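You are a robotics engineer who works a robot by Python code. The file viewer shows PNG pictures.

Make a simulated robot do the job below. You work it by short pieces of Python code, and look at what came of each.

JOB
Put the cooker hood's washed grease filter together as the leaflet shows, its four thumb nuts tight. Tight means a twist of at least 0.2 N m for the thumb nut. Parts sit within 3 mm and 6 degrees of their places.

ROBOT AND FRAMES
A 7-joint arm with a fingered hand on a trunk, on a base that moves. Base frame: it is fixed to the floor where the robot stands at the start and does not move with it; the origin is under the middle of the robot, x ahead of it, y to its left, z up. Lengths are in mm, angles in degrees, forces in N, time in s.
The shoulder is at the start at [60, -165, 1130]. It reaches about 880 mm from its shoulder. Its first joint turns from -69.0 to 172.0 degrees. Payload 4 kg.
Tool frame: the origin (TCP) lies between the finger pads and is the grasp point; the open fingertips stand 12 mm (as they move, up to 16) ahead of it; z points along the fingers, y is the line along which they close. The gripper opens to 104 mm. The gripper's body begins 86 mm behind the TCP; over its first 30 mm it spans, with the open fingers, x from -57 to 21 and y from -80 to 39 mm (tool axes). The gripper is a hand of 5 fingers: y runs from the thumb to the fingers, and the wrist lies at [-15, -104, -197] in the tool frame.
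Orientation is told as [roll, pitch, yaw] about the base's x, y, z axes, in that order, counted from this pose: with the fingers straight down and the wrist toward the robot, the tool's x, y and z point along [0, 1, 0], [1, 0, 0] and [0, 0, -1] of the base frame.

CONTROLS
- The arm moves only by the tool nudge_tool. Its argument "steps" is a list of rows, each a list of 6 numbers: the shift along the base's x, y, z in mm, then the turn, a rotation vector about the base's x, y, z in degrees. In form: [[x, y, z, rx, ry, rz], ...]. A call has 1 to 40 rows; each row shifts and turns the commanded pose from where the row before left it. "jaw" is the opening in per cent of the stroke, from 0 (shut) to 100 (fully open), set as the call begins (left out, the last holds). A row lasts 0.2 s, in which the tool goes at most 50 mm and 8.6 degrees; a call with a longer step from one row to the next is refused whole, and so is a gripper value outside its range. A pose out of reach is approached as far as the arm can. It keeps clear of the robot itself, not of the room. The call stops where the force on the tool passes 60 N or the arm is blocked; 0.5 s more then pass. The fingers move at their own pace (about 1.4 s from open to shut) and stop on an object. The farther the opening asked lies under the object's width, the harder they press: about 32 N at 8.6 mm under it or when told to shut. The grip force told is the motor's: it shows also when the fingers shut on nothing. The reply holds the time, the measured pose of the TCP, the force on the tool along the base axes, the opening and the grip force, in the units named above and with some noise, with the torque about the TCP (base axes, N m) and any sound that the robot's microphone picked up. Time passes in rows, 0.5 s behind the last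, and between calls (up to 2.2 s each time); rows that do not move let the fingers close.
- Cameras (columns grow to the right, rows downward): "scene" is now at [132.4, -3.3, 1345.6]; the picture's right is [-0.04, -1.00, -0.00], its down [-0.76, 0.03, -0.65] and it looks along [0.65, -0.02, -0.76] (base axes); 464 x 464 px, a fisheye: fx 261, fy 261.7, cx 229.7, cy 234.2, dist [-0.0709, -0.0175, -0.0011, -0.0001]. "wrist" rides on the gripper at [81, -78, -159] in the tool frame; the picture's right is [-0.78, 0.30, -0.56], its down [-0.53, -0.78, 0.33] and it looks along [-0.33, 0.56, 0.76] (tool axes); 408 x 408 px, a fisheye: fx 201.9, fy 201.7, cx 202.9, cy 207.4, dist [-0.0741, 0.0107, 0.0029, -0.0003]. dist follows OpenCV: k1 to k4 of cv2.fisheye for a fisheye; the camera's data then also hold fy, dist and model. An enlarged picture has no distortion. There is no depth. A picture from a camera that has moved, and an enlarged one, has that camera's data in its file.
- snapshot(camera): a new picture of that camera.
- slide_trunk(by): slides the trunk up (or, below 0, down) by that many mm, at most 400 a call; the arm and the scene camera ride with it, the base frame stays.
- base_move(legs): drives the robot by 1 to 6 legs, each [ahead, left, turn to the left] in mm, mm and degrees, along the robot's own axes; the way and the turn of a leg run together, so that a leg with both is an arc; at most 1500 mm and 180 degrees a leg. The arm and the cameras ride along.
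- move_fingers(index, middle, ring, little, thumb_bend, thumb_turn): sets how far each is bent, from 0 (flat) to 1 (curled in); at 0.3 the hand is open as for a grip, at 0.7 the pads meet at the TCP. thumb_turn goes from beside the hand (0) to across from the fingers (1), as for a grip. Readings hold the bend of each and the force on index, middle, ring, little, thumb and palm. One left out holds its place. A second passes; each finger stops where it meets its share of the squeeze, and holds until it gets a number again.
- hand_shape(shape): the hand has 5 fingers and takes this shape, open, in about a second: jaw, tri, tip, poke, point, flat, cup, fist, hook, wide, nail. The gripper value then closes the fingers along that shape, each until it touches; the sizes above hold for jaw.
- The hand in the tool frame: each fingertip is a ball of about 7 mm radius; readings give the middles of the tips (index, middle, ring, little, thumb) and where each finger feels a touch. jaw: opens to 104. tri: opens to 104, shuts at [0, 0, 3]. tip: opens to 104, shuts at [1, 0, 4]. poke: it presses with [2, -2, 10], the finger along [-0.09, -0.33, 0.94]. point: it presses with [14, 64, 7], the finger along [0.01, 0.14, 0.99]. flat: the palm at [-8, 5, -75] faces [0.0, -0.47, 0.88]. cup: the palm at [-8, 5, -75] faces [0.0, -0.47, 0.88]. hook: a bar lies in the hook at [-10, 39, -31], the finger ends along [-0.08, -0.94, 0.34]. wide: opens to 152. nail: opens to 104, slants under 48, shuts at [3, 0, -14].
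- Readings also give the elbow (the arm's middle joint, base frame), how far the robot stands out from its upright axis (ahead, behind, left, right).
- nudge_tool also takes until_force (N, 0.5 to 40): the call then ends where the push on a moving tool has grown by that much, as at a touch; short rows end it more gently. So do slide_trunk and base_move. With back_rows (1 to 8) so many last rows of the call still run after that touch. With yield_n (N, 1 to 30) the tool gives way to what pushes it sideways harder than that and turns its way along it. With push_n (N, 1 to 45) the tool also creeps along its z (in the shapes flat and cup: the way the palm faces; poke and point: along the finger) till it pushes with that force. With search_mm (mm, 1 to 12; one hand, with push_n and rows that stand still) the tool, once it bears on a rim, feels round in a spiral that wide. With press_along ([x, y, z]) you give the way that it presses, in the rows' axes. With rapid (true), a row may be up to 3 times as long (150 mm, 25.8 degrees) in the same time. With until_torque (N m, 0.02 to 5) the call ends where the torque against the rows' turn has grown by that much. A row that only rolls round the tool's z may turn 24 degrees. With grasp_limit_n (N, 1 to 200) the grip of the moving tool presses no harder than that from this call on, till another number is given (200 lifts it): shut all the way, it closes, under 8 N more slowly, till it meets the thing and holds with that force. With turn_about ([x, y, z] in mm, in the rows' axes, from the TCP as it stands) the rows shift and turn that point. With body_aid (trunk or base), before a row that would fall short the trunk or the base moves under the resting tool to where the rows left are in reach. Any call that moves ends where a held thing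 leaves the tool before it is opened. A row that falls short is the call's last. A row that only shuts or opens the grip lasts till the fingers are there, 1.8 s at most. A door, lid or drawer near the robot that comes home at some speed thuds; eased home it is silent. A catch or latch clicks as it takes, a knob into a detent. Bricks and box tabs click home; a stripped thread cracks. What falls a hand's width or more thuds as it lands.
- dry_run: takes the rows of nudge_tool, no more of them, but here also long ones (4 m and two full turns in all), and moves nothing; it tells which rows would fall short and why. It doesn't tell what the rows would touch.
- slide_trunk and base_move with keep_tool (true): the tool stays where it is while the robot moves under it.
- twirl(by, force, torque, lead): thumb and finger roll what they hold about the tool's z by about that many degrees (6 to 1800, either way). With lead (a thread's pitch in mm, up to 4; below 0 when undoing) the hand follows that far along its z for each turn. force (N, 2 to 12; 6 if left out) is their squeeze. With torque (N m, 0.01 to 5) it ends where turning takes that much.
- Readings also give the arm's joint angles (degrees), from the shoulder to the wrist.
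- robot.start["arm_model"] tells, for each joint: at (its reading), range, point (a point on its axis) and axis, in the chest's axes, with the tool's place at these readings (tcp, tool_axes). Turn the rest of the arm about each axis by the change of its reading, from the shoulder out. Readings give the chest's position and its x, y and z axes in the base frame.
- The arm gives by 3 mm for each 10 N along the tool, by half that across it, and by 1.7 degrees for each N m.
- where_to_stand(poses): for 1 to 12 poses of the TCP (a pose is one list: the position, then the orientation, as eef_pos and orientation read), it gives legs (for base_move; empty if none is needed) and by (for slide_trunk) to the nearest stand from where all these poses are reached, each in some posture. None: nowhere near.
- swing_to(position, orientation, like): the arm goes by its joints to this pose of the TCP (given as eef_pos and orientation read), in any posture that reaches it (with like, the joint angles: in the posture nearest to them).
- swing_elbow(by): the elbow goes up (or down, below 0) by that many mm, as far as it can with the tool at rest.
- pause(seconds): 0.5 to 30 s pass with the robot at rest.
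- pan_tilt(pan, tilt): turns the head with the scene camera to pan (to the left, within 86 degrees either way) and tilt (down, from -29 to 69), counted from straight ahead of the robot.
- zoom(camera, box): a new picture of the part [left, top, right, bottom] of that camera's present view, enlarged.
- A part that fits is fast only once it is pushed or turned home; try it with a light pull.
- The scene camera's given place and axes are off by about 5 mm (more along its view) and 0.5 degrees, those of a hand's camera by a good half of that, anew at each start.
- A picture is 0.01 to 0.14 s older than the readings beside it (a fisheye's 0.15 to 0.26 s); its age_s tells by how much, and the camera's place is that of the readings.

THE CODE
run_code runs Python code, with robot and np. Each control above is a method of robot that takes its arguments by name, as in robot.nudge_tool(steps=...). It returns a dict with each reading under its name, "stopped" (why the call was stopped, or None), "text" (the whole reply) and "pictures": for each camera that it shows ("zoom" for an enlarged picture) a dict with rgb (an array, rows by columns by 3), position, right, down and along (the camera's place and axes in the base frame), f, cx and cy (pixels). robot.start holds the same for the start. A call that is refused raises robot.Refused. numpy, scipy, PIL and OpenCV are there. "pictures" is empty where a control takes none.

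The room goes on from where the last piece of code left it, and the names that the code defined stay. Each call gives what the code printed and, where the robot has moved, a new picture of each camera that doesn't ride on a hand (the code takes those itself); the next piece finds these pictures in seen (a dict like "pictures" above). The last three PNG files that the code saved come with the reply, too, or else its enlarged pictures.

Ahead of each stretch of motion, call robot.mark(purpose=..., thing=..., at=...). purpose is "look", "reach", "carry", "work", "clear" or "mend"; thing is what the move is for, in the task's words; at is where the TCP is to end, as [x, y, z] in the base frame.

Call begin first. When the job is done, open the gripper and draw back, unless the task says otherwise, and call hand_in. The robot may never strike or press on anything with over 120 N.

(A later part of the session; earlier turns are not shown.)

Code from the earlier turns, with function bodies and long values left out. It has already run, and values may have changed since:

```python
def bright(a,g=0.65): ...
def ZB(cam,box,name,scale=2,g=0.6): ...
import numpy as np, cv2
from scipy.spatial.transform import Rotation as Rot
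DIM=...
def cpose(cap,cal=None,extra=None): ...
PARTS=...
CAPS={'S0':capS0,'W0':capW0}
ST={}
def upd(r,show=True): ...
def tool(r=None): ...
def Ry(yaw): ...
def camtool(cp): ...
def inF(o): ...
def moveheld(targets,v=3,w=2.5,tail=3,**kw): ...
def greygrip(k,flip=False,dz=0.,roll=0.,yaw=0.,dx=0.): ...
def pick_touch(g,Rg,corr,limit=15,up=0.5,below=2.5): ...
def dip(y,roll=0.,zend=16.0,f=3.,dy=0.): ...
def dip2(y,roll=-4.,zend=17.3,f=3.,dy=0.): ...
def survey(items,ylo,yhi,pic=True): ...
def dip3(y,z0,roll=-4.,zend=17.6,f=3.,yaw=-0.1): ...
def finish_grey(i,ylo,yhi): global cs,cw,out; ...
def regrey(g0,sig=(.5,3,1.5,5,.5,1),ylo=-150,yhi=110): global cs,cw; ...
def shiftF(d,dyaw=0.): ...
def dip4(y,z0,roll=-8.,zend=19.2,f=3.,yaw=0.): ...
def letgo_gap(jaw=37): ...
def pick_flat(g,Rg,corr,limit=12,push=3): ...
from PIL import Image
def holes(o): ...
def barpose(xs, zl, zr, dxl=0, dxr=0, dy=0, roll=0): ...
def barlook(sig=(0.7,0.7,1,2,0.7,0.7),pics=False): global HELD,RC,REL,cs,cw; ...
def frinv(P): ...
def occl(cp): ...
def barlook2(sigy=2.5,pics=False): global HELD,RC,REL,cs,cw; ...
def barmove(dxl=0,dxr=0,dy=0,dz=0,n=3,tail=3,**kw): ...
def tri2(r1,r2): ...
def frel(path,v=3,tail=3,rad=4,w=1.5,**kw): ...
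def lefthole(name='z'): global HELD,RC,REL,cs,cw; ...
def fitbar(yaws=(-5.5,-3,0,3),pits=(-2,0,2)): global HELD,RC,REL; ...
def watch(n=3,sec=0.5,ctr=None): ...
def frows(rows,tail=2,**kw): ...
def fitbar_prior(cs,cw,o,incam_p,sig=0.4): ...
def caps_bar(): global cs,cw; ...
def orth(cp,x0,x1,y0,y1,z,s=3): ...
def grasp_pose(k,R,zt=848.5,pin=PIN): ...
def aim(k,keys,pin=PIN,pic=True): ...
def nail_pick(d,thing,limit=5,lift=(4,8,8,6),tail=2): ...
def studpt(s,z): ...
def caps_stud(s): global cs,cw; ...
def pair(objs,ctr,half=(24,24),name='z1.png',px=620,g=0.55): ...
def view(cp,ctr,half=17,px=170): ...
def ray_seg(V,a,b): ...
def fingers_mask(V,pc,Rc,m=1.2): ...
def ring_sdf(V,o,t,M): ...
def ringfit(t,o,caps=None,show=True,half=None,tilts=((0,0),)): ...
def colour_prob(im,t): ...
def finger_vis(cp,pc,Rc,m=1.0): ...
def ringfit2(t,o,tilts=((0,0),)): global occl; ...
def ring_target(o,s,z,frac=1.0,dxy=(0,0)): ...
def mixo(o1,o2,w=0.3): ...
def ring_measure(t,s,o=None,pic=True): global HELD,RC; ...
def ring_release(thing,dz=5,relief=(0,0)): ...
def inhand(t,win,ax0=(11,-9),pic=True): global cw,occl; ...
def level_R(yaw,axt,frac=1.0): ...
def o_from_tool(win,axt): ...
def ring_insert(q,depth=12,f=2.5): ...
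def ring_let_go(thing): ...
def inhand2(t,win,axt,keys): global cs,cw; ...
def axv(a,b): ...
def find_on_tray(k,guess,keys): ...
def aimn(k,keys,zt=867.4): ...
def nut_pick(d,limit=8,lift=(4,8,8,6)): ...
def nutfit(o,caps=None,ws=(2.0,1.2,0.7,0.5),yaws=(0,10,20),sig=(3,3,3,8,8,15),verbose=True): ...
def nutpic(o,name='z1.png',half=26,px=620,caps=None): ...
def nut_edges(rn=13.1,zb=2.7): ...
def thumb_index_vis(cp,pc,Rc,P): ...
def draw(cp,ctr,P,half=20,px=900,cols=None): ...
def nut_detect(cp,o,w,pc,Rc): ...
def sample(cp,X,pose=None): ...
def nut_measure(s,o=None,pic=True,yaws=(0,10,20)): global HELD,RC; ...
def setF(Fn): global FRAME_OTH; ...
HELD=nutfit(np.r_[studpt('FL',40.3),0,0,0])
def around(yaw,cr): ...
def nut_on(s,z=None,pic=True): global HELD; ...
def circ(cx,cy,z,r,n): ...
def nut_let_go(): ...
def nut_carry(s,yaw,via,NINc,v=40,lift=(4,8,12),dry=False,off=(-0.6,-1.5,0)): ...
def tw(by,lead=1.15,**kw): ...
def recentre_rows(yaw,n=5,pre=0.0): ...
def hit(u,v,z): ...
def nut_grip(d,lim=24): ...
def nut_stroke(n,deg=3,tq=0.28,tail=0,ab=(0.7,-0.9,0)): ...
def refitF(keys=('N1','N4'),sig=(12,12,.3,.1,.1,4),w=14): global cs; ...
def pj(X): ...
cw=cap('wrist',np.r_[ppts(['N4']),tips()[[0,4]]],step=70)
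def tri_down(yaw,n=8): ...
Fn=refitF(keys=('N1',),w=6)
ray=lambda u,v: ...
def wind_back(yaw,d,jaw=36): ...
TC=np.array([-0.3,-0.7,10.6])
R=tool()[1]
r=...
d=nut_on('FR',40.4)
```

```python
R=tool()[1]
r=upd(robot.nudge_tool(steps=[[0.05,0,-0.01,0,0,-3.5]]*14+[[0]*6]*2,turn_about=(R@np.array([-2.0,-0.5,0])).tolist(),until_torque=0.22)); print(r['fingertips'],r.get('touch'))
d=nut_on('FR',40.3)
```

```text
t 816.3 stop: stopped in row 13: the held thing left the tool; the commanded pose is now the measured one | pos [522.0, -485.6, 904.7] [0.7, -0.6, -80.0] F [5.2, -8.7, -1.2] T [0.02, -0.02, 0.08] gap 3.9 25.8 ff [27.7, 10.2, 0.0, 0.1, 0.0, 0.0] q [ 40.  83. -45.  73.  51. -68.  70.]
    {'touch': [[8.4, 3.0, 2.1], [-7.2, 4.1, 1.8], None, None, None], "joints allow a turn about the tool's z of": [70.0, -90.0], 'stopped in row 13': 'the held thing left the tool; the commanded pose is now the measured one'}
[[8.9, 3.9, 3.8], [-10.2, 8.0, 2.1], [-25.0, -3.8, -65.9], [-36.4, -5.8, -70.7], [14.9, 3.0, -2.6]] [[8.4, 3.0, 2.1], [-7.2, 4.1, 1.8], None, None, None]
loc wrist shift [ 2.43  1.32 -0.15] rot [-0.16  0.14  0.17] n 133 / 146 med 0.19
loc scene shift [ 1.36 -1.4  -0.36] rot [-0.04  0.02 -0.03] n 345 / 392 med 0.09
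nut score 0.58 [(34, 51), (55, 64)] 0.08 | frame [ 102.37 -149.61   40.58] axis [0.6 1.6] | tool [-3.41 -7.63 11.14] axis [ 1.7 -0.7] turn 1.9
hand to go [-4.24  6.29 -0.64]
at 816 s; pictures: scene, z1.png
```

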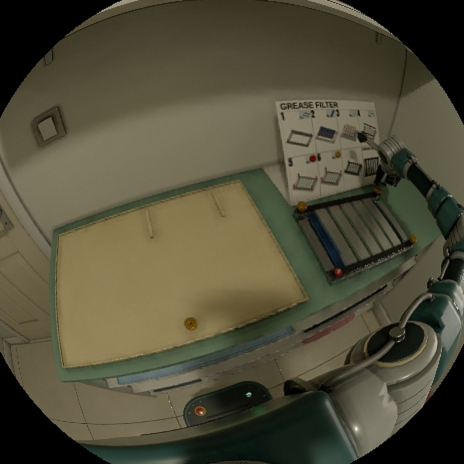

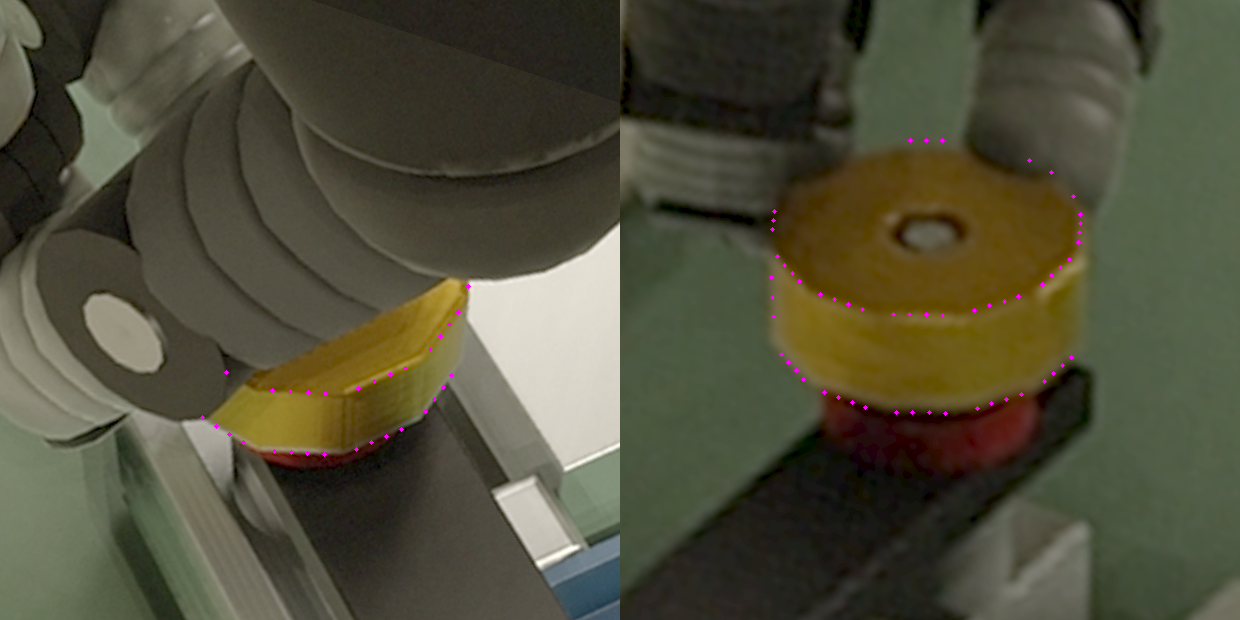

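```python
p,R=tool()
robot.mark(purpose='mend',thing='thumb nut',at=np.round(p+[-4,6,24],1).tolist())
a=R@np.array([1.5,5,0]); a[2]=0
r=upd(robot.nudge_tool(steps=[np.r_[a+[0,0,1],0,0,0].tolist(),np.r_[a*.3+[0,0,7],0,0,0].tolist(),[0,0,11,0,0,0]])); print(r['fingertips'],r.get('touch'))
r=upd(robot.nudge_tool(steps=[[-2,4,3,0,0,4],[-2.5,5,1,0,0,8],[-1.5,2,0,0,0,8],[0]*6,[0]*6],jaw=36)); print(r['fingertips'],r.get('touch'))
Fn=refitF(keys=('N1',),w=8); print(Fn,PARTS['F'][1]); setF(Fn)
d=nut_on('FR',40.3)
```

```text
t 818.0 stop: None | pos [525.4, -491.4, 923.7] [0.4, -0.3, -79.9] F [0.0, 0.7, -0.5] T [-0.04, -0.01, -0.03] gap 0.0 26.0 ff [0.0, 0.0, 0.1, 0.0, 0.0, 0.0] q [ 43.  82. -43.  71.  51. -70.  66.]
    {"joints allow a turn about the tool's z of": [70.0, -90.0]}
[[6.9, 2.3, 2.8], [-10.4, -8.5, -5.0], [-25.0, -3.8, -65.9], [-36.4, -5.8, -70.7], [15.6, 6.2, -3.2]] None
t 819.2 stop: None | pos [520.4, -479.5, 926.1] [0.3, -0.5, -60.0] F [-0.1, 0.0, 0.4] T [0.01, -0.01, -0.03] gap 37.0 0.0 ff [0.1, 0.0, 0.0, 0.0, 0.1, 0.1] q [ 37.  90. -45.  76.  65. -54.  49.]
    {'mean force': [-0.1, 0.35, 0.03], "joints allow a turn about the tool's z of": [90.0, -80.0]}
[[8.8, 26.1, 4.8], [-8.0, 25.7, 3.9], [-25.2, -6.7, -56.2], [-36.3, -7.9, -61.8], [-0.2, -27.3, 2.9]] None
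loc scene shift [-0.09 -0.02 -0.25] rot [-0.01  0.01 -0.  ] n 48 / 48 med 0.15
(array([ 453.08, -306.15,  852.39,    0.05,   -0.  ,  -12.71]), np.float64(0.7337346985631812))
(array([ 453.06, -306.33,  852.38,    0.07,   -0.03,  -12.69]), array([0.09, 0.15, 0.18, 0.03, 0.03, 0.02]), [(356, 400, 0.09)])
[ 453.06 -306.33  852.      0.      0.    -12.69] [ 453.64 -308.07  852.      0.      0.    -12.74]
loc wrist shift [ 2.06  0.91 -0.3 ] rot [ 0.09 -0.08 -0.08] n 135 / 151 med 0.15
loc scene shift [ 0.9   0.47 -0.74] rot [-0.07  0.08 -0.03] n 353 / 390 med 0.1
nut score 0.8 [(65, 67), (47, 48)] 0.07 | frame [ 102.06 -149.88   40.19] axis [2.1 1.1] | tool [-0.65 -1.69 33.85] axis [2.5 0.9] turn 2.0
hand to go [ -0.64   0.62 -23.26]
at 819 s; pictures: scene, z1.png
```

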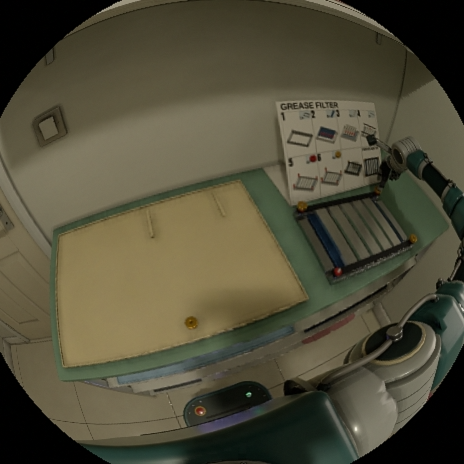

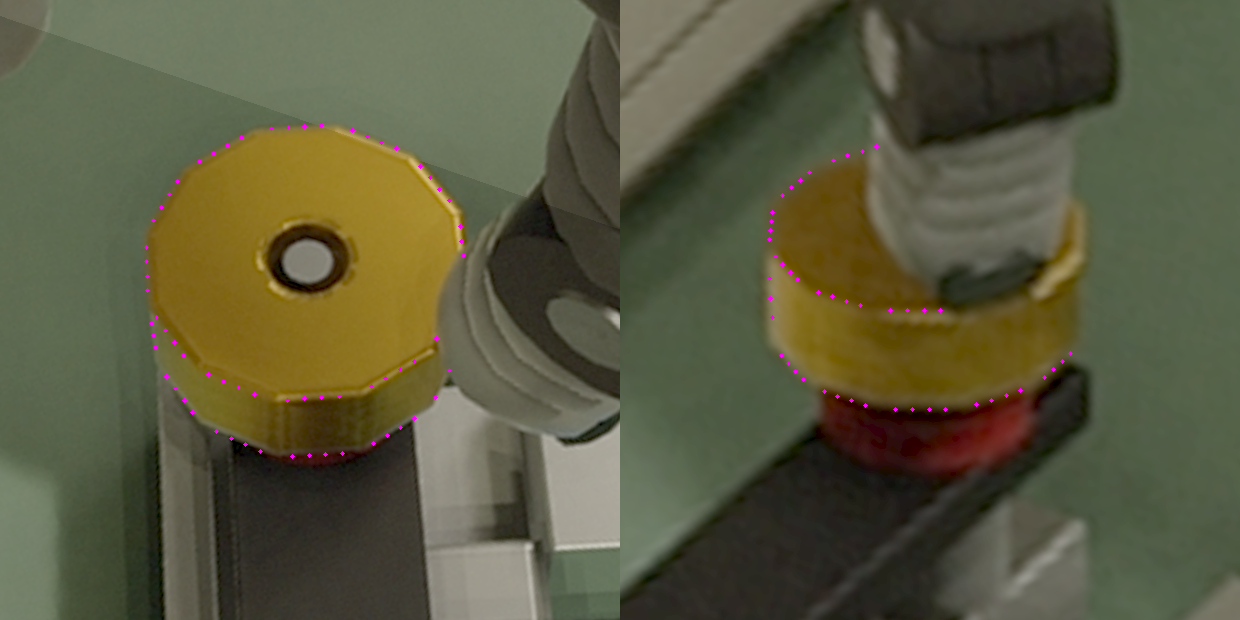

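```python
TC=np.array([0.3,-0.7,9.9])
rows,g=tri_down(-13)
robot.mark(purpose='mend',thing='thumb nut',at=np.round(g,1).tolist())
r=upd(robot.nudge_tool(steps=rows)); print(r['fingertips'],r.get('touch'))
d=nut_on('FR',40.2)
```

```text
t 821.3 stop: None | pos [519.4, -479.0, 902.9] [0.5, 0.3, -12.6] F [-0.3, 0.2, 0.3] T [-0.01, 0.02, -0.01] gap 37.5 0.2 ff [0.1, 0.0, 0.0, 0.0, 0.0, 0.0] q [ 36.  86. -44.  56. 112. -50. -34.]
    {'mean force': [-0.12, 0.03, -0.01], "joints allow a turn about the tool's z of": [140.0, -30.0]}
[[8.8, 26.1, 4.8], [-8.0, 25.7, 3.9], [-25.2, -6.7, -56.2], [-36.3, -7.9, -61.8], [-0.2, -27.3, 2.9]] None
loc wrist shift [ 1.34  1.81 -0.01] rot [ 0.04 -0.01  0.  ] n 116 / 127 med 0.08
loc scene shift [ 1.01  0.53 -0.77] rot [-0.08  0.07 -0.07] n 340 / 392 med 0.09
nut score 0.83 [(68, 70), (71, 71)] 0.07 | frame [ 102.61 -150.2    39.87] axis [1.5 0.9] | tool [ 0.36 -0.58 11.14] axis [1.6 1.3] turn 2.5
hand to go [ 0.12  0.05 -1.24]
at 821 s; pictures: scene, z1.png
```

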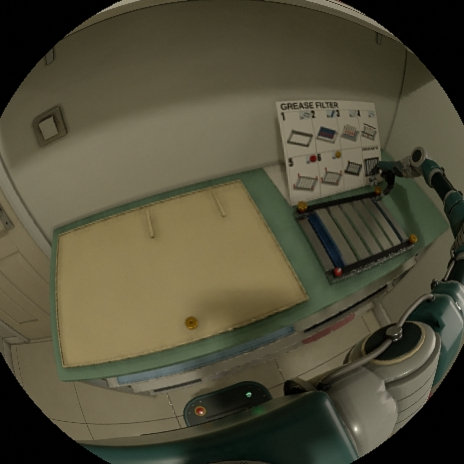

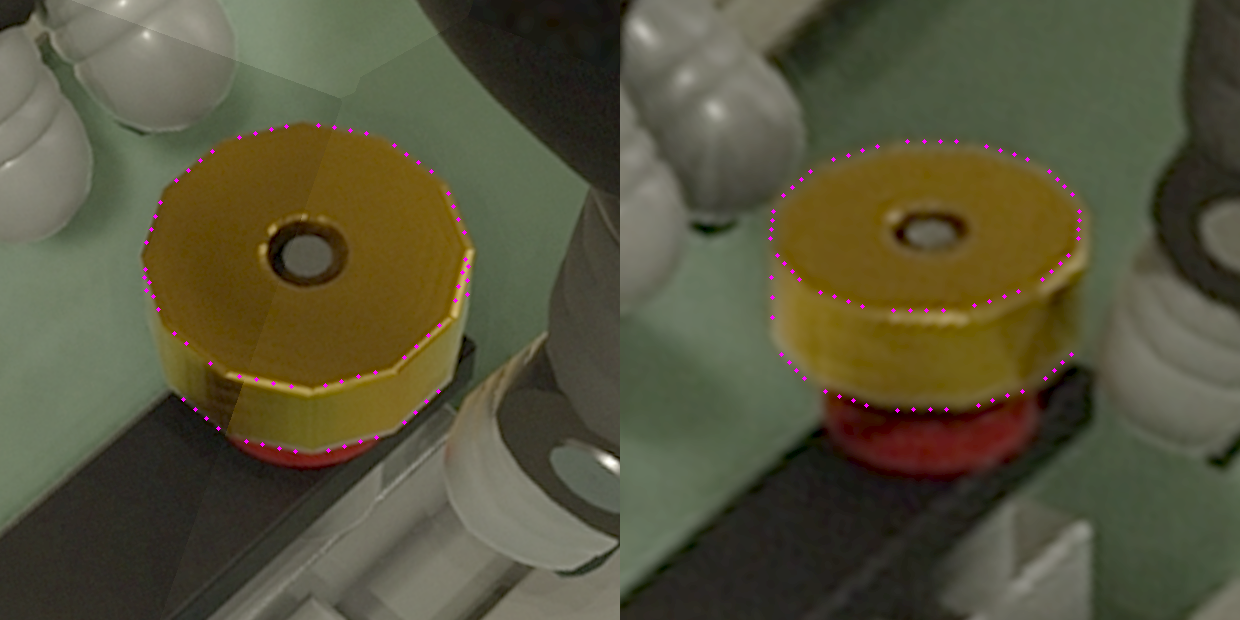

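```python
r=nut_grip(np.array([0,0,-0.8]),lim=32); print(r['fingertips'][1])
if min(r['finger forces'][0],r['finger forces'][1],r['finger forces'][4])>4 and r['finger_gap']>10:
    r=nut_stroke(5,3,0.27,tail=2,ab=(-0.3,-0.7,0)); print(r['fingertips'][1])
    d=nut_on('FR',40.0)
```

```text
t 823.2 stop: None | pos [518.7, -478.7, 901.5] [0.5, 0.3, -12.6] F [0.0, 2.0, -0.3] T [0.0, 0.02, 0.03] gap 16.3 23.9 ff [11.2, 12.9, 0.0, 0.0, 21.4, 0.0] q [ 36.  86. -44.  56. 112. -50. -34.]
    {'mean force': [-0.17, 1.26, 0.58], 'touch': [[6.2, 10.1, 4.2], [-6.6, 10.7, 4.6], None, None, [0.1, -14.0, 3.1]], "joints allow a turn about the tool's z of": [140.0, -30.0]}
[7.9, 13.2, 3.5] [-0.4, -18.2, 3.0] [[6.2, 10.1, 4.2], [-6.6, 10.7, 4.6], None, None, [0.1, -14.0, 3.1]]
[-9.0, 14.2, 4.1]
t 824.8 stop: None | pos [519.4, -480.2, 902.0] [0.2, 0.0, -27.8] F [-2.5, -3.7, -0.3] T [-0.03, -0.04, 0.02] gap 13.9 31.8 ff [18.6, 16.0, 0.0, 0.0, 30.7, 0.1] q [ 34.  90. -47.  65.  99. -41.  -7.]
    {'mean force': [-1.56, -3.89, -0.26], 'touch': [[3.0, 10.4, 3.7], [-5.6, 8.2, 3.1], None, None, [-0.2, -13.0, 2.1]], "joints allow a turn about the tool's z of": [120.0, -40.0]}
[4.1, 14.5, 4.4] [-1.6, -18.0, 2.2] [[3.0, 10.4, 3.7], [-5.6, 8.2, 3.1], None, None, [-0.2, -13.0, 2.1]]
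[-8.8, 12.0, 2.6]
loc wrist shift [ 2.38  1.37 -0.84] rot [ 0.01 -0.04 -0.03] n 115 / 130 med 0.08
loc scene shift [ 1.02  0.43 -0.76] rot [-0.08  0.07 -0.06] n 338 / 392 med 0.09
nut score 0.71 [(52, 53), (44, 48)] 0.09 | frame [ 102.39 -149.96   40.  ] axis [1.5 0.5] | tool [ 2.24 -0.72  9.51] axis [0.9 1.3] turn 2.8
hand to go [0.89 1.72 0.39]
at 825 s; pictures: scene, z1.png
```

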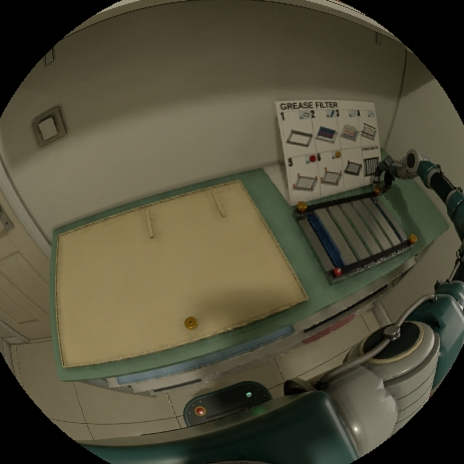

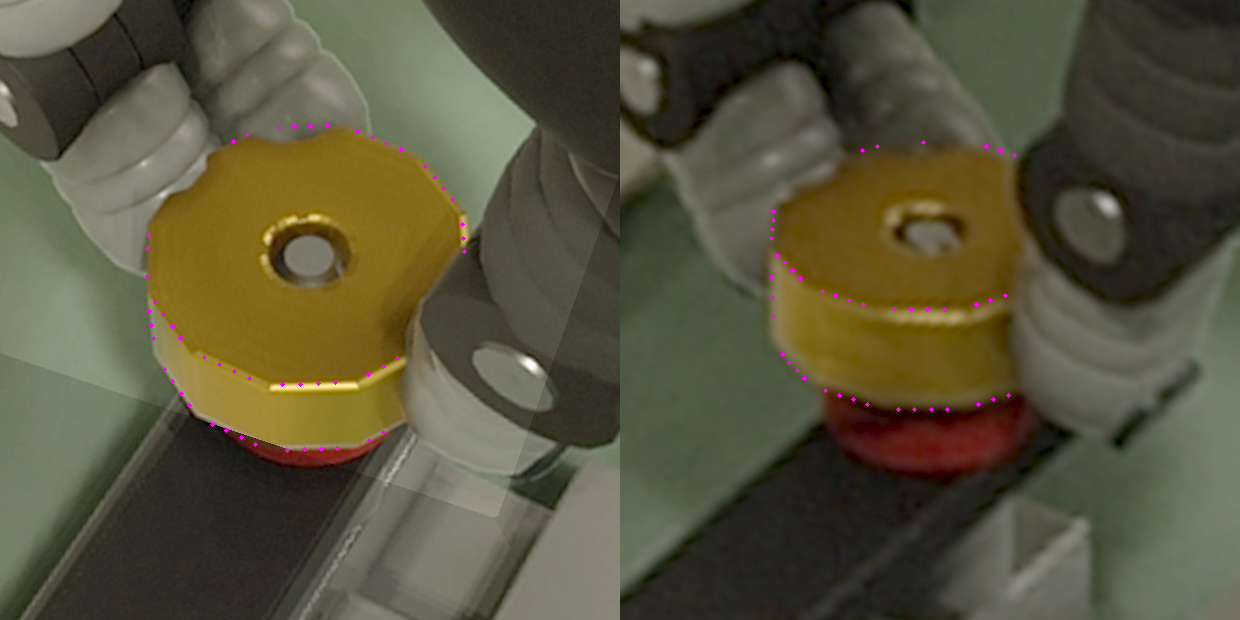

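```python
def step_turn(n=5,deg=3,tq=0.25,cx=0.0,cy=0.0,ab=None):
    p,R=tool(); pc,Rc=camtool(cw); a=Rc.T@(HELD[:3]-pc) if ab is None else np.array(ab,float); a[2]=0
    s=R@np.array([cx,cy,0.]); s[2]=-deg*n*1.25/360
    r=upd(robot.nudge_tool(steps=[np.r_[s/n,0,0,-deg].tolist()]*n+[[0]*6]*2,turn_about=(R@a).tolist(),until_torque=tq))
    F=np.array(r.get('mean force') or r['contact_force']); print('F tool',tool()[1].T@F,'tips',[r['fingertips'][i] for i in(0,1,4)]); return r
robot.mark(purpose='work',thing='thumb nut',at=np.round(tool()[0],1).tolist())
r=step_turn(4,3,0.25,cx=0.7)
d=nut_on('FR',40.0)
```

```text
t 826.2 stop: None | pos [519.2, -479.1, 901.7] [0.3, -0.3, -39.7] F [-0.5, -4.7, -0.1] T [-0.06, -0.04, 0.08] gap 13.9 31.9 ff [18.9, 17.7, 0.0, 0.1, 30.6, 0.1] q [ 33.  91. -47.  70.  85. -41.  17.]
    {'mean force': [-0.87, -4.08, 0.26], 'touch': [[2.9, 11.6, 4.6], [-5.7, 8.8, 3.3], None, None, [-4.9, -13.1, 1.9]], "joints allow a turn about the tool's z of": [110.0, -50.0]}
F tool [-3.69  1.94 -0.27] tips [[4.7, 13.7, 3.7], [-8.1, 12.6, 3.3], [-6.3, -17.0, 2.3]]
loc wrist shift [ 1.17  2.41 -0.24] rot [ 0.05 -0.02 -0.05] n 120 / 135 med 0.09
loc scene shift [ 0.61  0.38 -0.32] rot [-0.06  0.03 -0.05] n 338 / 392 med 0.09
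nut score 0.74 [(48, 50), (38, 45)] 0.05 | frame [ 102.21 -149.82   40.33] axis [1.9 1. ] | tool [ 0.37 -1.12  9.32] axis [2.1 1.4] turn 2.2
hand to go [-0.28  0.32  0.58]
at 826 s; pictures: scene, z1.png
```

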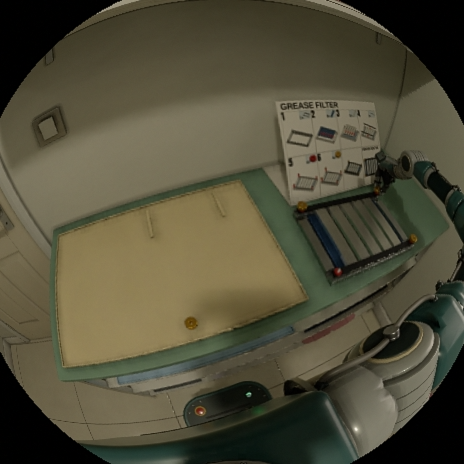

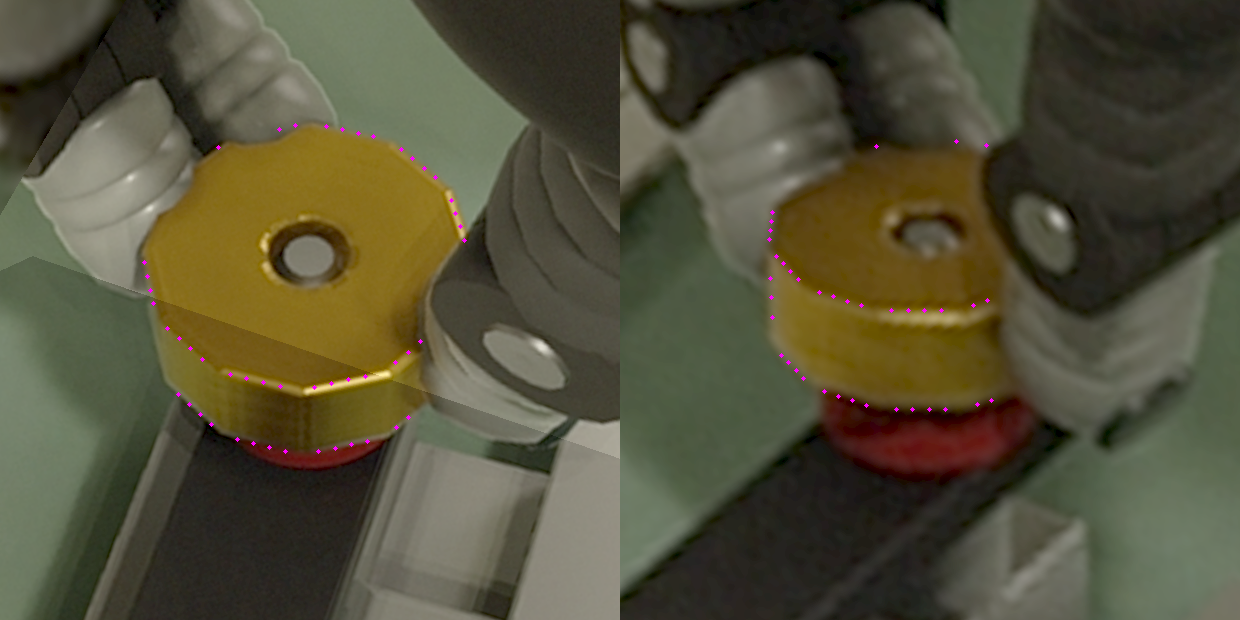

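```python
def stud_depth(cp=None,o=None,name='z2.png'):
    cp=cp or cw; o=HELD if o is None else o
    pose=cpose(cp); c=pose[0]; top=o[:3]+np.array([0,0,DIM['Hn']])
    s=np.arange(-7,7.001,0.025); X,Y=np.meshgrid(s,s)
    v=top-c; e1=np.r_[v[:2],0]/np.linalg.norm(v[:2]); e2=np.cross([0,0,1],e1); tanv=np.linalg.norm(v[:2])/abs(v[2])
    P=top+X[...,None]*(-e2)+Y[...,None]*(-e1)
    im=np.asarray(sample(cp,P,pose),float)
    Image.fromarray(bright(np.clip(im,0,255).astype(np.uint8),0.55)).save(name)
    sat=(im[...,0]-im[...,2])/(im.sum(2)+1); lum=im.mean(2)
    m=((sat<0.12)&(np.hypot(X,Y)<3.3)&(lum>0.6*np.percentile(lum[np.hypot(X,Y)<1.5],50))).astype(np.uint8)
    n,lab,st,ce=cv2.connectedComponentsWithStats(m); k=1+st[1:,4].argmax(); cx,cy=s[0]+ce[k]*0.025
    print('stud centre on top plane',round(cx,2),round(cy,2),'radius',round(np.sqrt(st[k,4]/np.pi)*.025,2),'tan',round(tanv,2),'depth',round(cy/tanv,2))
    return im
im=stud_depth()
print([(k,c['st'].get('contact_force'),c['st'].get('ft_torque')) for k,c in CAPS.items() if np.linalg.norm(c['st'].get('contact_force',[0]))>2.5])
```

```text
stud centre on top plane -0.12 0.58 radius 1.92 tan 0.72 depth 0.8
Traceback (most recent call last):
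  File "code273", line 15, in <module>
    print([(k,c['st'].get('contact_force'),c['st'].get('ft_torque')) for k,c in CAPS.items() if np.linalg.norm(c['st'].get('contact_force',[0]))>2.5])
                                                                                                               ~^^^^^^
KeyError: 'st'
at 826 s; pictures: z2.png
```

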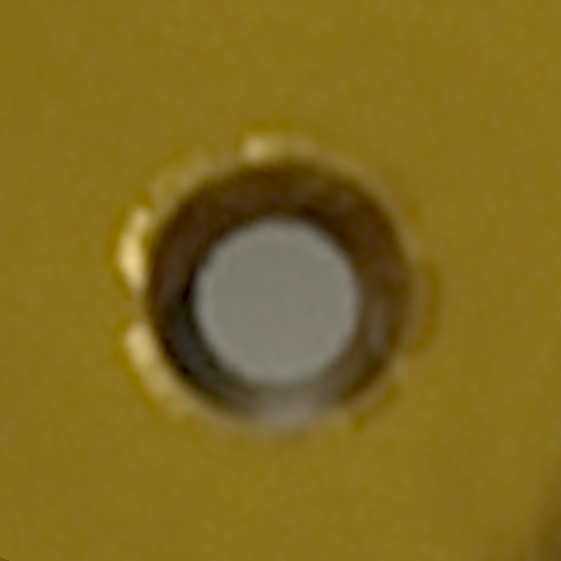

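```python
def ring(cp=None,o=None,name='z2.png'):
    cp=cp or cw; o=HELD if o is None else o
    top=o[:3]+np.array([0,0,DIM['Hn']]); a=np.radians(np.arange(0,360,0.4)); rr=np.arange(1.5,5.5,0.02)
    P=top+rr[:,None,None]*np.stack([np.cos(a),np.sin(a),0*a],1)[None]
    im=np.asarray(sample(cp,P,cpose(cp)),float); im=bright(np.clip(im,0,255).astype(np.uint8),0.55).copy()
    for k in range(0,360,30): cv2.line(im,(int(k/0.4),0),(int(k/0.4),12),(255,0,255),1); cv2.putText(im,str(k),(int(k/0.4)+2,24),0,0.4,(255,0,255),1)
    if name: Image.fromarray(im).save(name)
    return im
RINGS=[ring()]
KEEP={'FR826':(cw,HELD.copy())}
```

```text
at 826 s; pictures: z2.png
```

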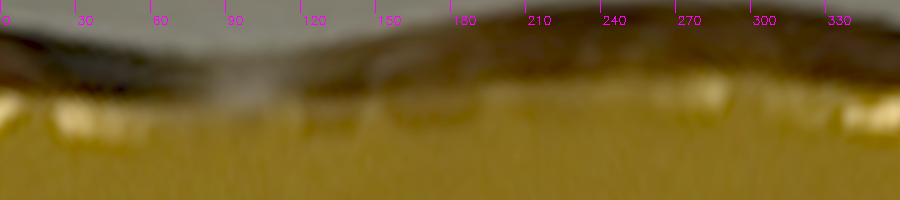

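```python
def sense(n=4):
    out=[]
    for i in range(n):
        r=robot.pause(seconds=0.5); upd(r,show=False); R=tool()[1]
        out.append(np.r_[R.T@np.array(r['contact_force']),r['ft_torque'],np.array(r['fingertips'])[[0,1,4],0],r['finger forces'][0],r['finger forces'][1],r['finger forces'][4]])
    out=np.array(out); print(np.round(out,2)); print('mean Tz',out[:,5].mean().round(3),'Fx tool',out[:,0].mean().round(2)); return out
o_=sense(3); print(ST['t'],ST['touch'],ST['bend'])
d=nut_on('FR',40.1); RINGS.append(ring(name=None)); Image.fromarray(np.concatenate(RINGS,0)).save('z2.png')
```

```text
[[ -3.38   2.66  -1.    -0.04  -0.06   0.1    4.7   -8.1   -6.3   19.6   17.7   30.7 ]
 [ -3.23   2.53  -0.1   -0.02  -0.05   0.17   4.7   -8.1   -4.9   20.7   16.7   31.6 ]
 [ -3.54   1.36   0.19   0.    -0.04   0.2    4.   -11.5   -4.9   19.6   11.2   31.  ]]
mean Tz 0.157 Fx tool -3.38
827.7 [[2.8, 11.5, 3.9], [-10.4, 7.7, 3.2], None, None, [-2.9, -13.0, 1.9]] [0.64, 0.68, 1.0, 1.0, 0.62, 1.0]
loc wrist shift [ 1.17  1.77 -0.33] rot [ 0.04  0.02 -0.04] n 119 / 133 med 0.1
loc scene shift [ 0.38  0.12 -0.28] rot [-0.05  0.01 -0.03] n 343 / 392 med 0.1
nut score 0.75 [(49, 50), (41, 45)] 0.07 | frame [ 102.22 -149.71   40.46] axis [1.8 0.9] | tool [ 1.31 -1.21  9.23] axis [1.9 1.4] turn 2.2
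hand to go [0.25 1.1  0.67]
at 828 s; pictures: scene, z1.png, z2.png
```

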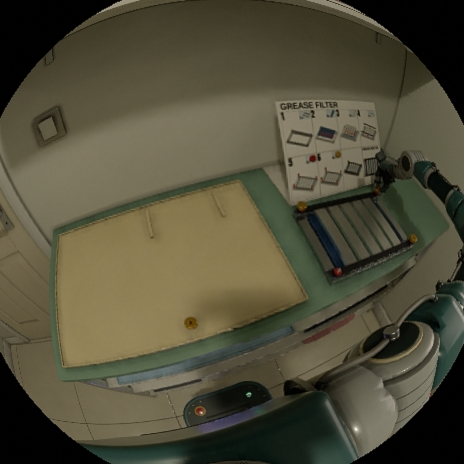

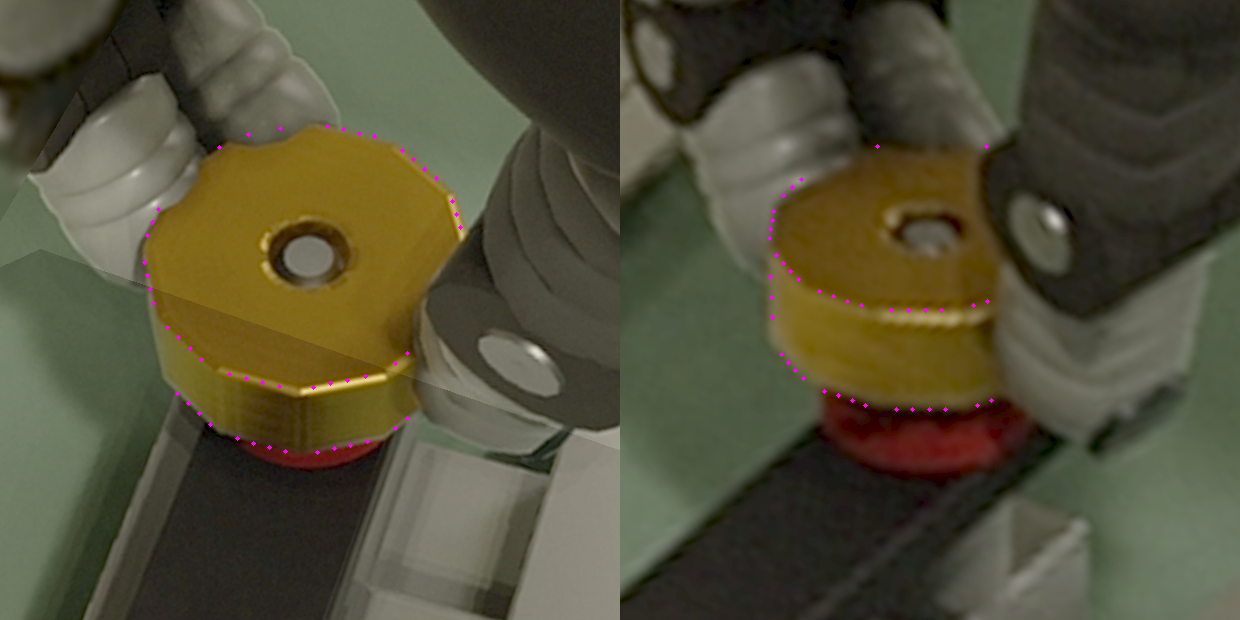

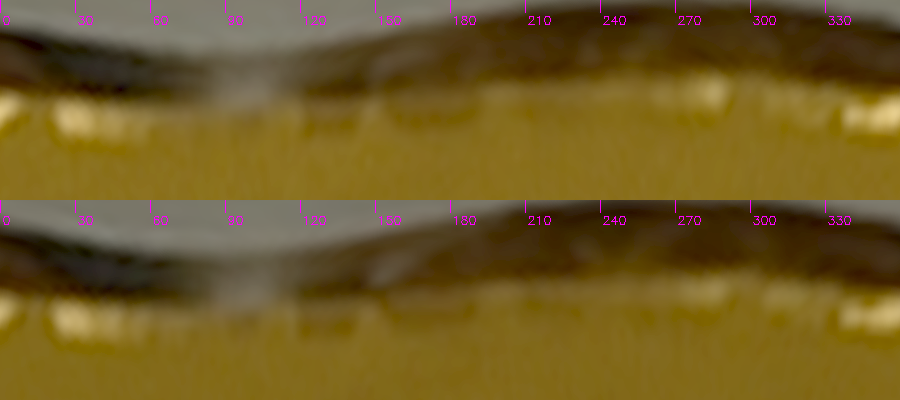

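```python
r=step_turn(4,2,0.13,cx=0.3)
o_=sense(2)
d=nut_on('FR',40.1); RINGS.append(ring(name=None)); Image.fromarray(np.concatenate(RINGS,0)).save('z2.png')
```

```text
t 829.4 stop: None | pos [515.9, -482.2, 902.4] [0.0, -0.1, -48.1] F [-3.9, -8.4, -0.5] T [-0.01, 0.01, -0.1] gap 0.7 31.6 ff [10.1, 0.1, 0.0, 0.0, 0.0, 0.0] q [ 34.  91. -47.  73.  75. -44.  32.]
    {'mean force': [-4.21, -5.4, 0.22], 'touch': [[9.2, 7.6, 2.6], None, None, None, None], "joints allow a turn about the tool's z of": [100.0, -60.0]}
F tool [-6.74  1.21 -0.22] tips [[7.6, 10.4, 3.2], [-10.6, -2.4, 0.5], [3.0, 4.1, -1.4]]
[[ -4.75   6.92   4.06  -0.16   0.12  -0.16  12.1  -10.2    4.3    9.5    0.     0.  ]
 [ -1.9    1.51  -1.71   0.01   0.03  -0.03   8.6  -10.1    2.6    3.7    0.     0.1 ]]
mean Tz -0.095 Fx tool -3.32
loc wrist shift [-2.95 -1.    0.91] rot [-0.02  0.01 -0.04] n 27 / 125 med 0.36
loc scene shift [-0.8  -0.12 -0.03] rot [-0.06  0.08  0.04] n 101 / 387 med 0.25
nut score 0.29 [(20, 59), (28, 60)] 0.07 | frame [ 100.34 -145.57   41.52] axis [-2.6 -6. ] | tool [ 8.03 -3.41 10.2 ] axis [-6.1  1.2] turn 0.0
hand to go [ 3.91  7.2  -0.25]
at 830 s; pictures: scene, z1.png, z2.png
```

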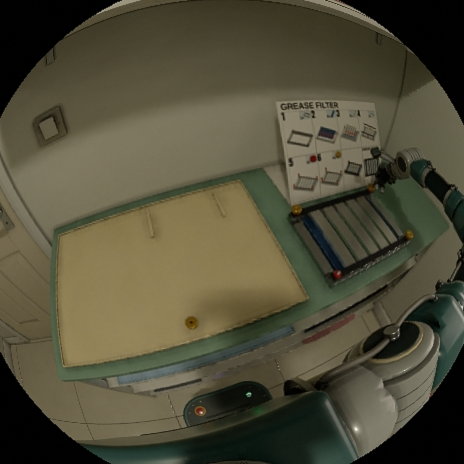

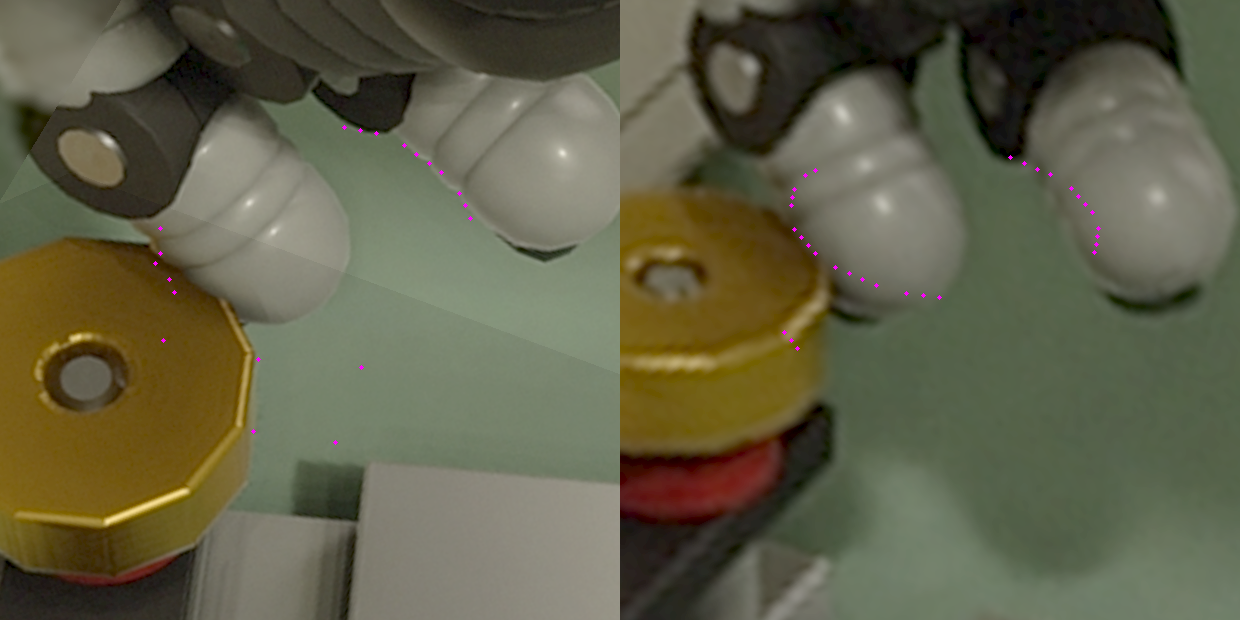

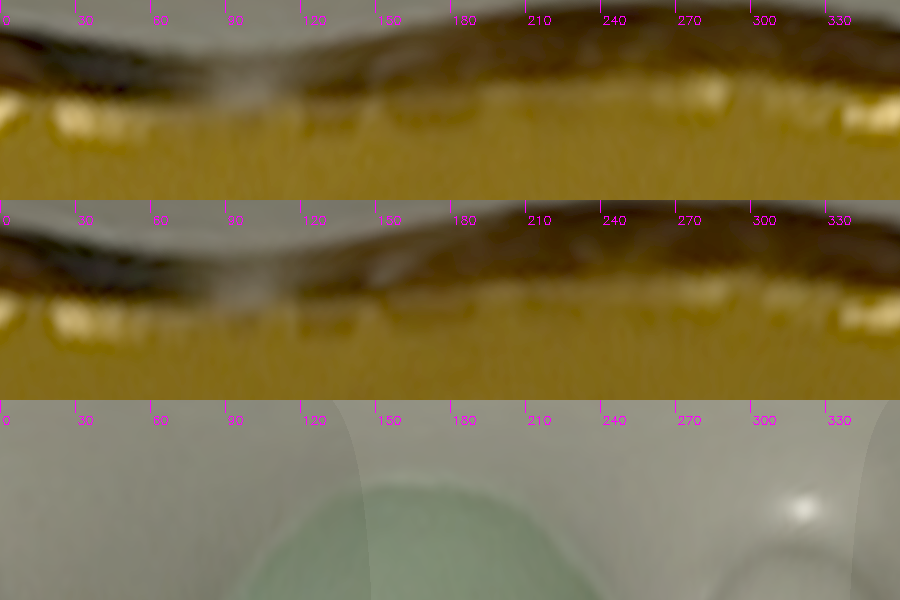

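```python
F0=PARTS['F'][1].copy()
PARTS_F_guess=F0+np.array([-2,17,0,0,0,0.5]); setF(PARTS_F_guess)
Fn=refitF(keys=('N1',),sig=(12,12,.3,.1,.1,4),w=14); print(Fn,F0); setF(Fn)
d=nut_on('FR',40.1); print(inF(HELD)); RINGS[-1]=ring(name=None); Image.fromarray(np.concatenate(RINGS,0)).save('z2.png')
ZB('scene',[270,160,430,300],'z3.png',2.2,0.7)
```

```text
loc scene shift [-0.    0.52 -0.21] rot [-0.03 -0.04  0.01] n 48 / 48 med 0.16
(array([ 460.12, -294.17,  851.89,    0.02,   -0.06,   -8.21]), np.float64(0.5111741907755167))
(array([ 460.56, -294.26,  851.39,    0.17,   -0.06,   -8.26]), array([0.1 , 0.16, 0.18, 0.03, 0.04, 0.02]), [(260, 408, 0.14)])
[ 460.56 -294.26  852.      0.      0.     -8.26] [ 453.06 -306.33  852.      0.      0.    -12.69]
loc wrist shift [0.05 2.06 0.29] rot [ 0.06  0.03 -0.04] n 125 / 145 med 0.13
loc scene shift [ 0.28  1.93 -0.3 ] rot [-0.02  0.06 -0.08] n 339 / 393 med 0.13
nut score 0.77 [(64, 65), (63, 66)] 0.05 | frame [ 102.21 -149.99   40.02] axis [2.1 0.5] | tool [28.1   1.21 11.3 ] axis [2.1 1.2] turn 5.9
hand to go [21.88 17.28 -1.22]
[ 102.21 -149.99   40.02    0.03    2.12   14.17]
at 830 s; pictures: z1.png, z2.png, z3.png
```

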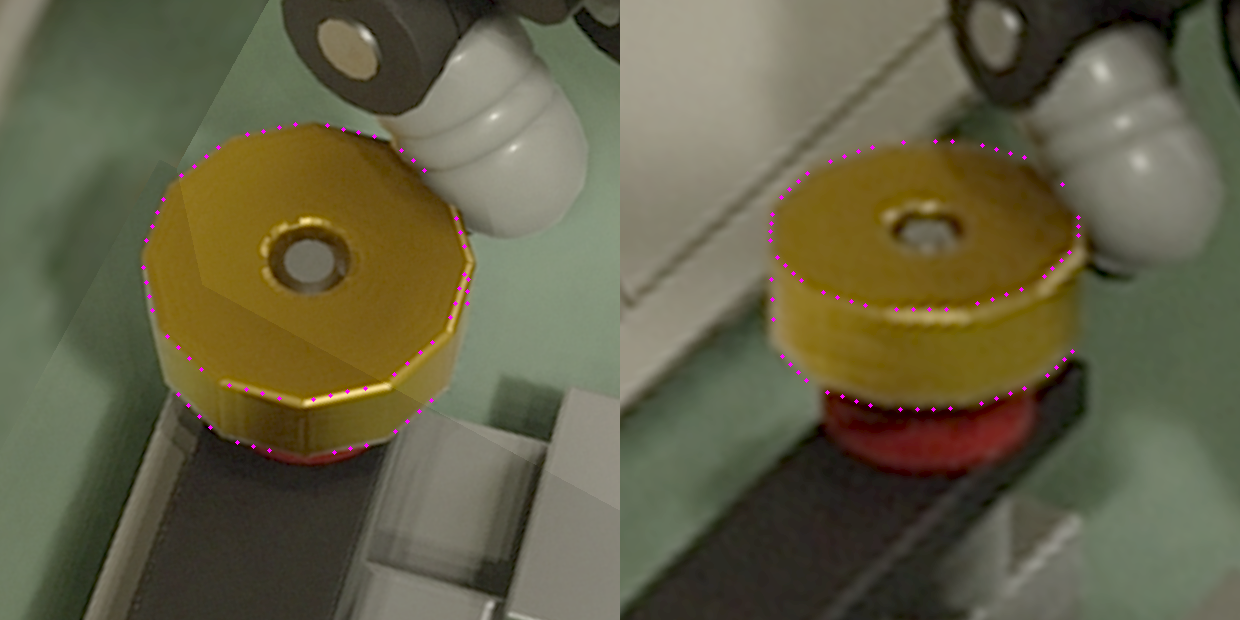

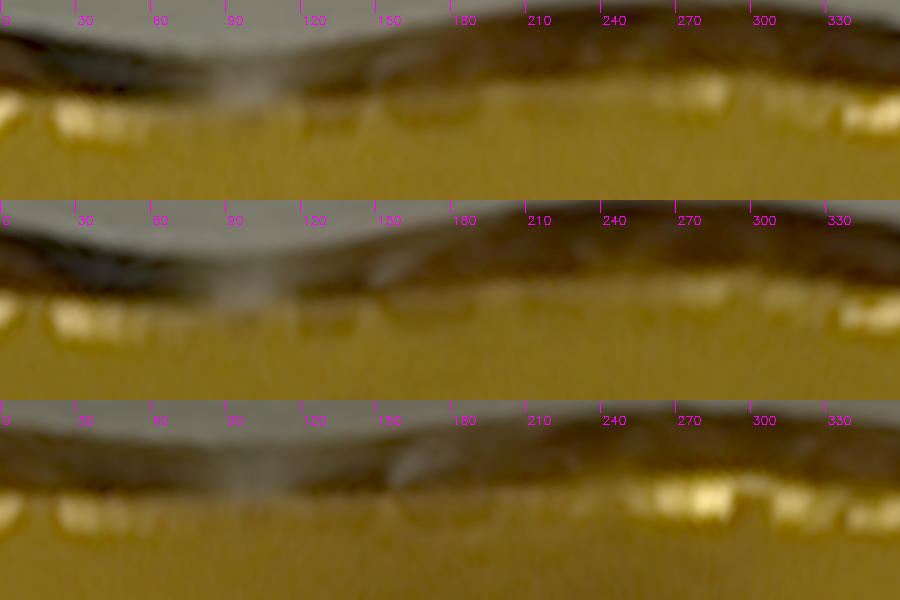

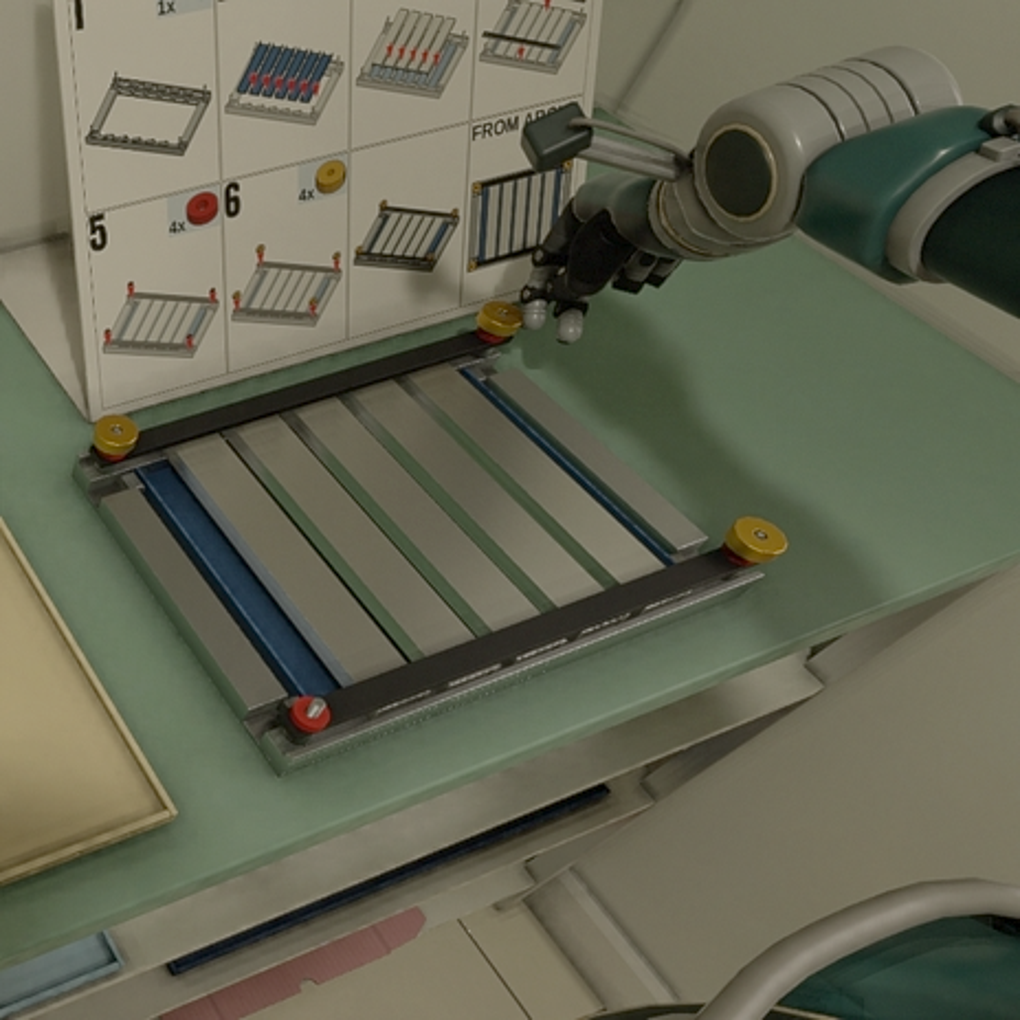

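```python
p,R=tool(); a=R@np.array([-2.0,0,0]); a[2]=0
robot.mark(purpose='mend',thing='thumb nut',at=np.round(p+[21.9,17.3,23],1).tolist())
r=upd(robot.nudge_tool(steps=[np.r_[a+[0,0,3],0,0,0].tolist(),[0,0,10,0,0,0],[4,3,8,0,0,4],[12,9.5,2,0,0,7],[7.3,6,0,0,0,4]]))
r=upd(robot.hand_shape(shape='tip')); print(r['fingertips'])
Fn=refitF(keys=('N1',),sig=(3,3,.3,.1,.1,1),w=5); print(Fn,PARTS['F'][1]); setF(Fn)
TC=np.array([0.3,-0.7,10.2])
d=nut_on('FR',40.1); print(inF(HELD)); im=stud_depth(); KEEP['FR_hover']=(cw,HELD.copy())
```

```text
t 831.2 stop: stopped in row 1: the held thing left the tool; the commanded pose is now the measured one | pos [519.5, -479.3, 903.3] [0.4, 0.0, -47.7] F [-1.4, -1.2, 1.2] T [0.0, 0.01, 0.01] gap 0.0 32.3 ff [2.1, 0.1, 0.0, 0.0, 0.1, 0.0] q [ 34.  91. -46.  72.  76. -44.  32.]
    {'touch': [[12.2, 6.3, -5.8], None, None, None, None], "joints allow a turn about the tool's z of": [100.0, -60.0], 'stopped in row 1': 'the held thing left the tool; the commanded pose is now the measured one'}
t 832.1 stop: None | pos [519.8, -478.6, 903.0] [0.4, 0.0, -47.7] F [-0.1, 0.5, 0.1] T [-0.03, 0.03, 0.01] gap 95.9 0.2 ff [0.0, 0.0, 0.0, 0.1, 0.0, 0.1] q [ 34.  91. -46.  72.  76. -44.  32.]
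[[1.0, 52.3, 4.4], [-8.0, -5.0, -47.5], [-24.4, -7.2, -58.0], [-37.2, -6.7, -65.0], [-2.9, -46.4, 4.6]]
loc scene shift [ 0.02  0.06 -0.09] rot [-0.   -0.01  0.  ] n 47 / 48 med 0.2
(array([ 460.82, -294.63,  852.09,   -0.07,   -0.05,   -8.25]), np.float64(0.6907382647233566))
(array([ 460.8 , -294.53,  852.3 ,    0.01,   -0.07,   -8.26]), array([0.08, 0.16, 0.18, 0.03, 0.04, 0.02]), [(329, 387, 0.09)])
[ 460.8  -294.53  852.      0.      0.     -8.26] [ 460.56 -294.26  852.      0.      0.     -8.26]
loc wrist shift [ 1.55  1.32 -0.51] rot [ 0.05  0.   -0.03] n 117 / 136 med 0.11
loc scene shift [ 0.26  0.54 -0.19] rot [-0.02  0.02 -0.02] n 338 / 392 med 0.13
nut score 0.77 [(65, 67), (68, 68)] 0.07 | frame [ 102.28 -149.6    40.32] axis [1.9 0.2] | tool [27.    0.21 10.52] axis [1.8 1.2] turn 6.7
hand to go [20.34 17.32 -0.12]
[ 102.28 -149.6    40.32    0.33    1.89   15.  ]
stud centre on top plane -0.01 0.42 radius 1.79 tan 0.6 depth 0.69
at 832 s; pictures: scene, z1.png, z2.png
```

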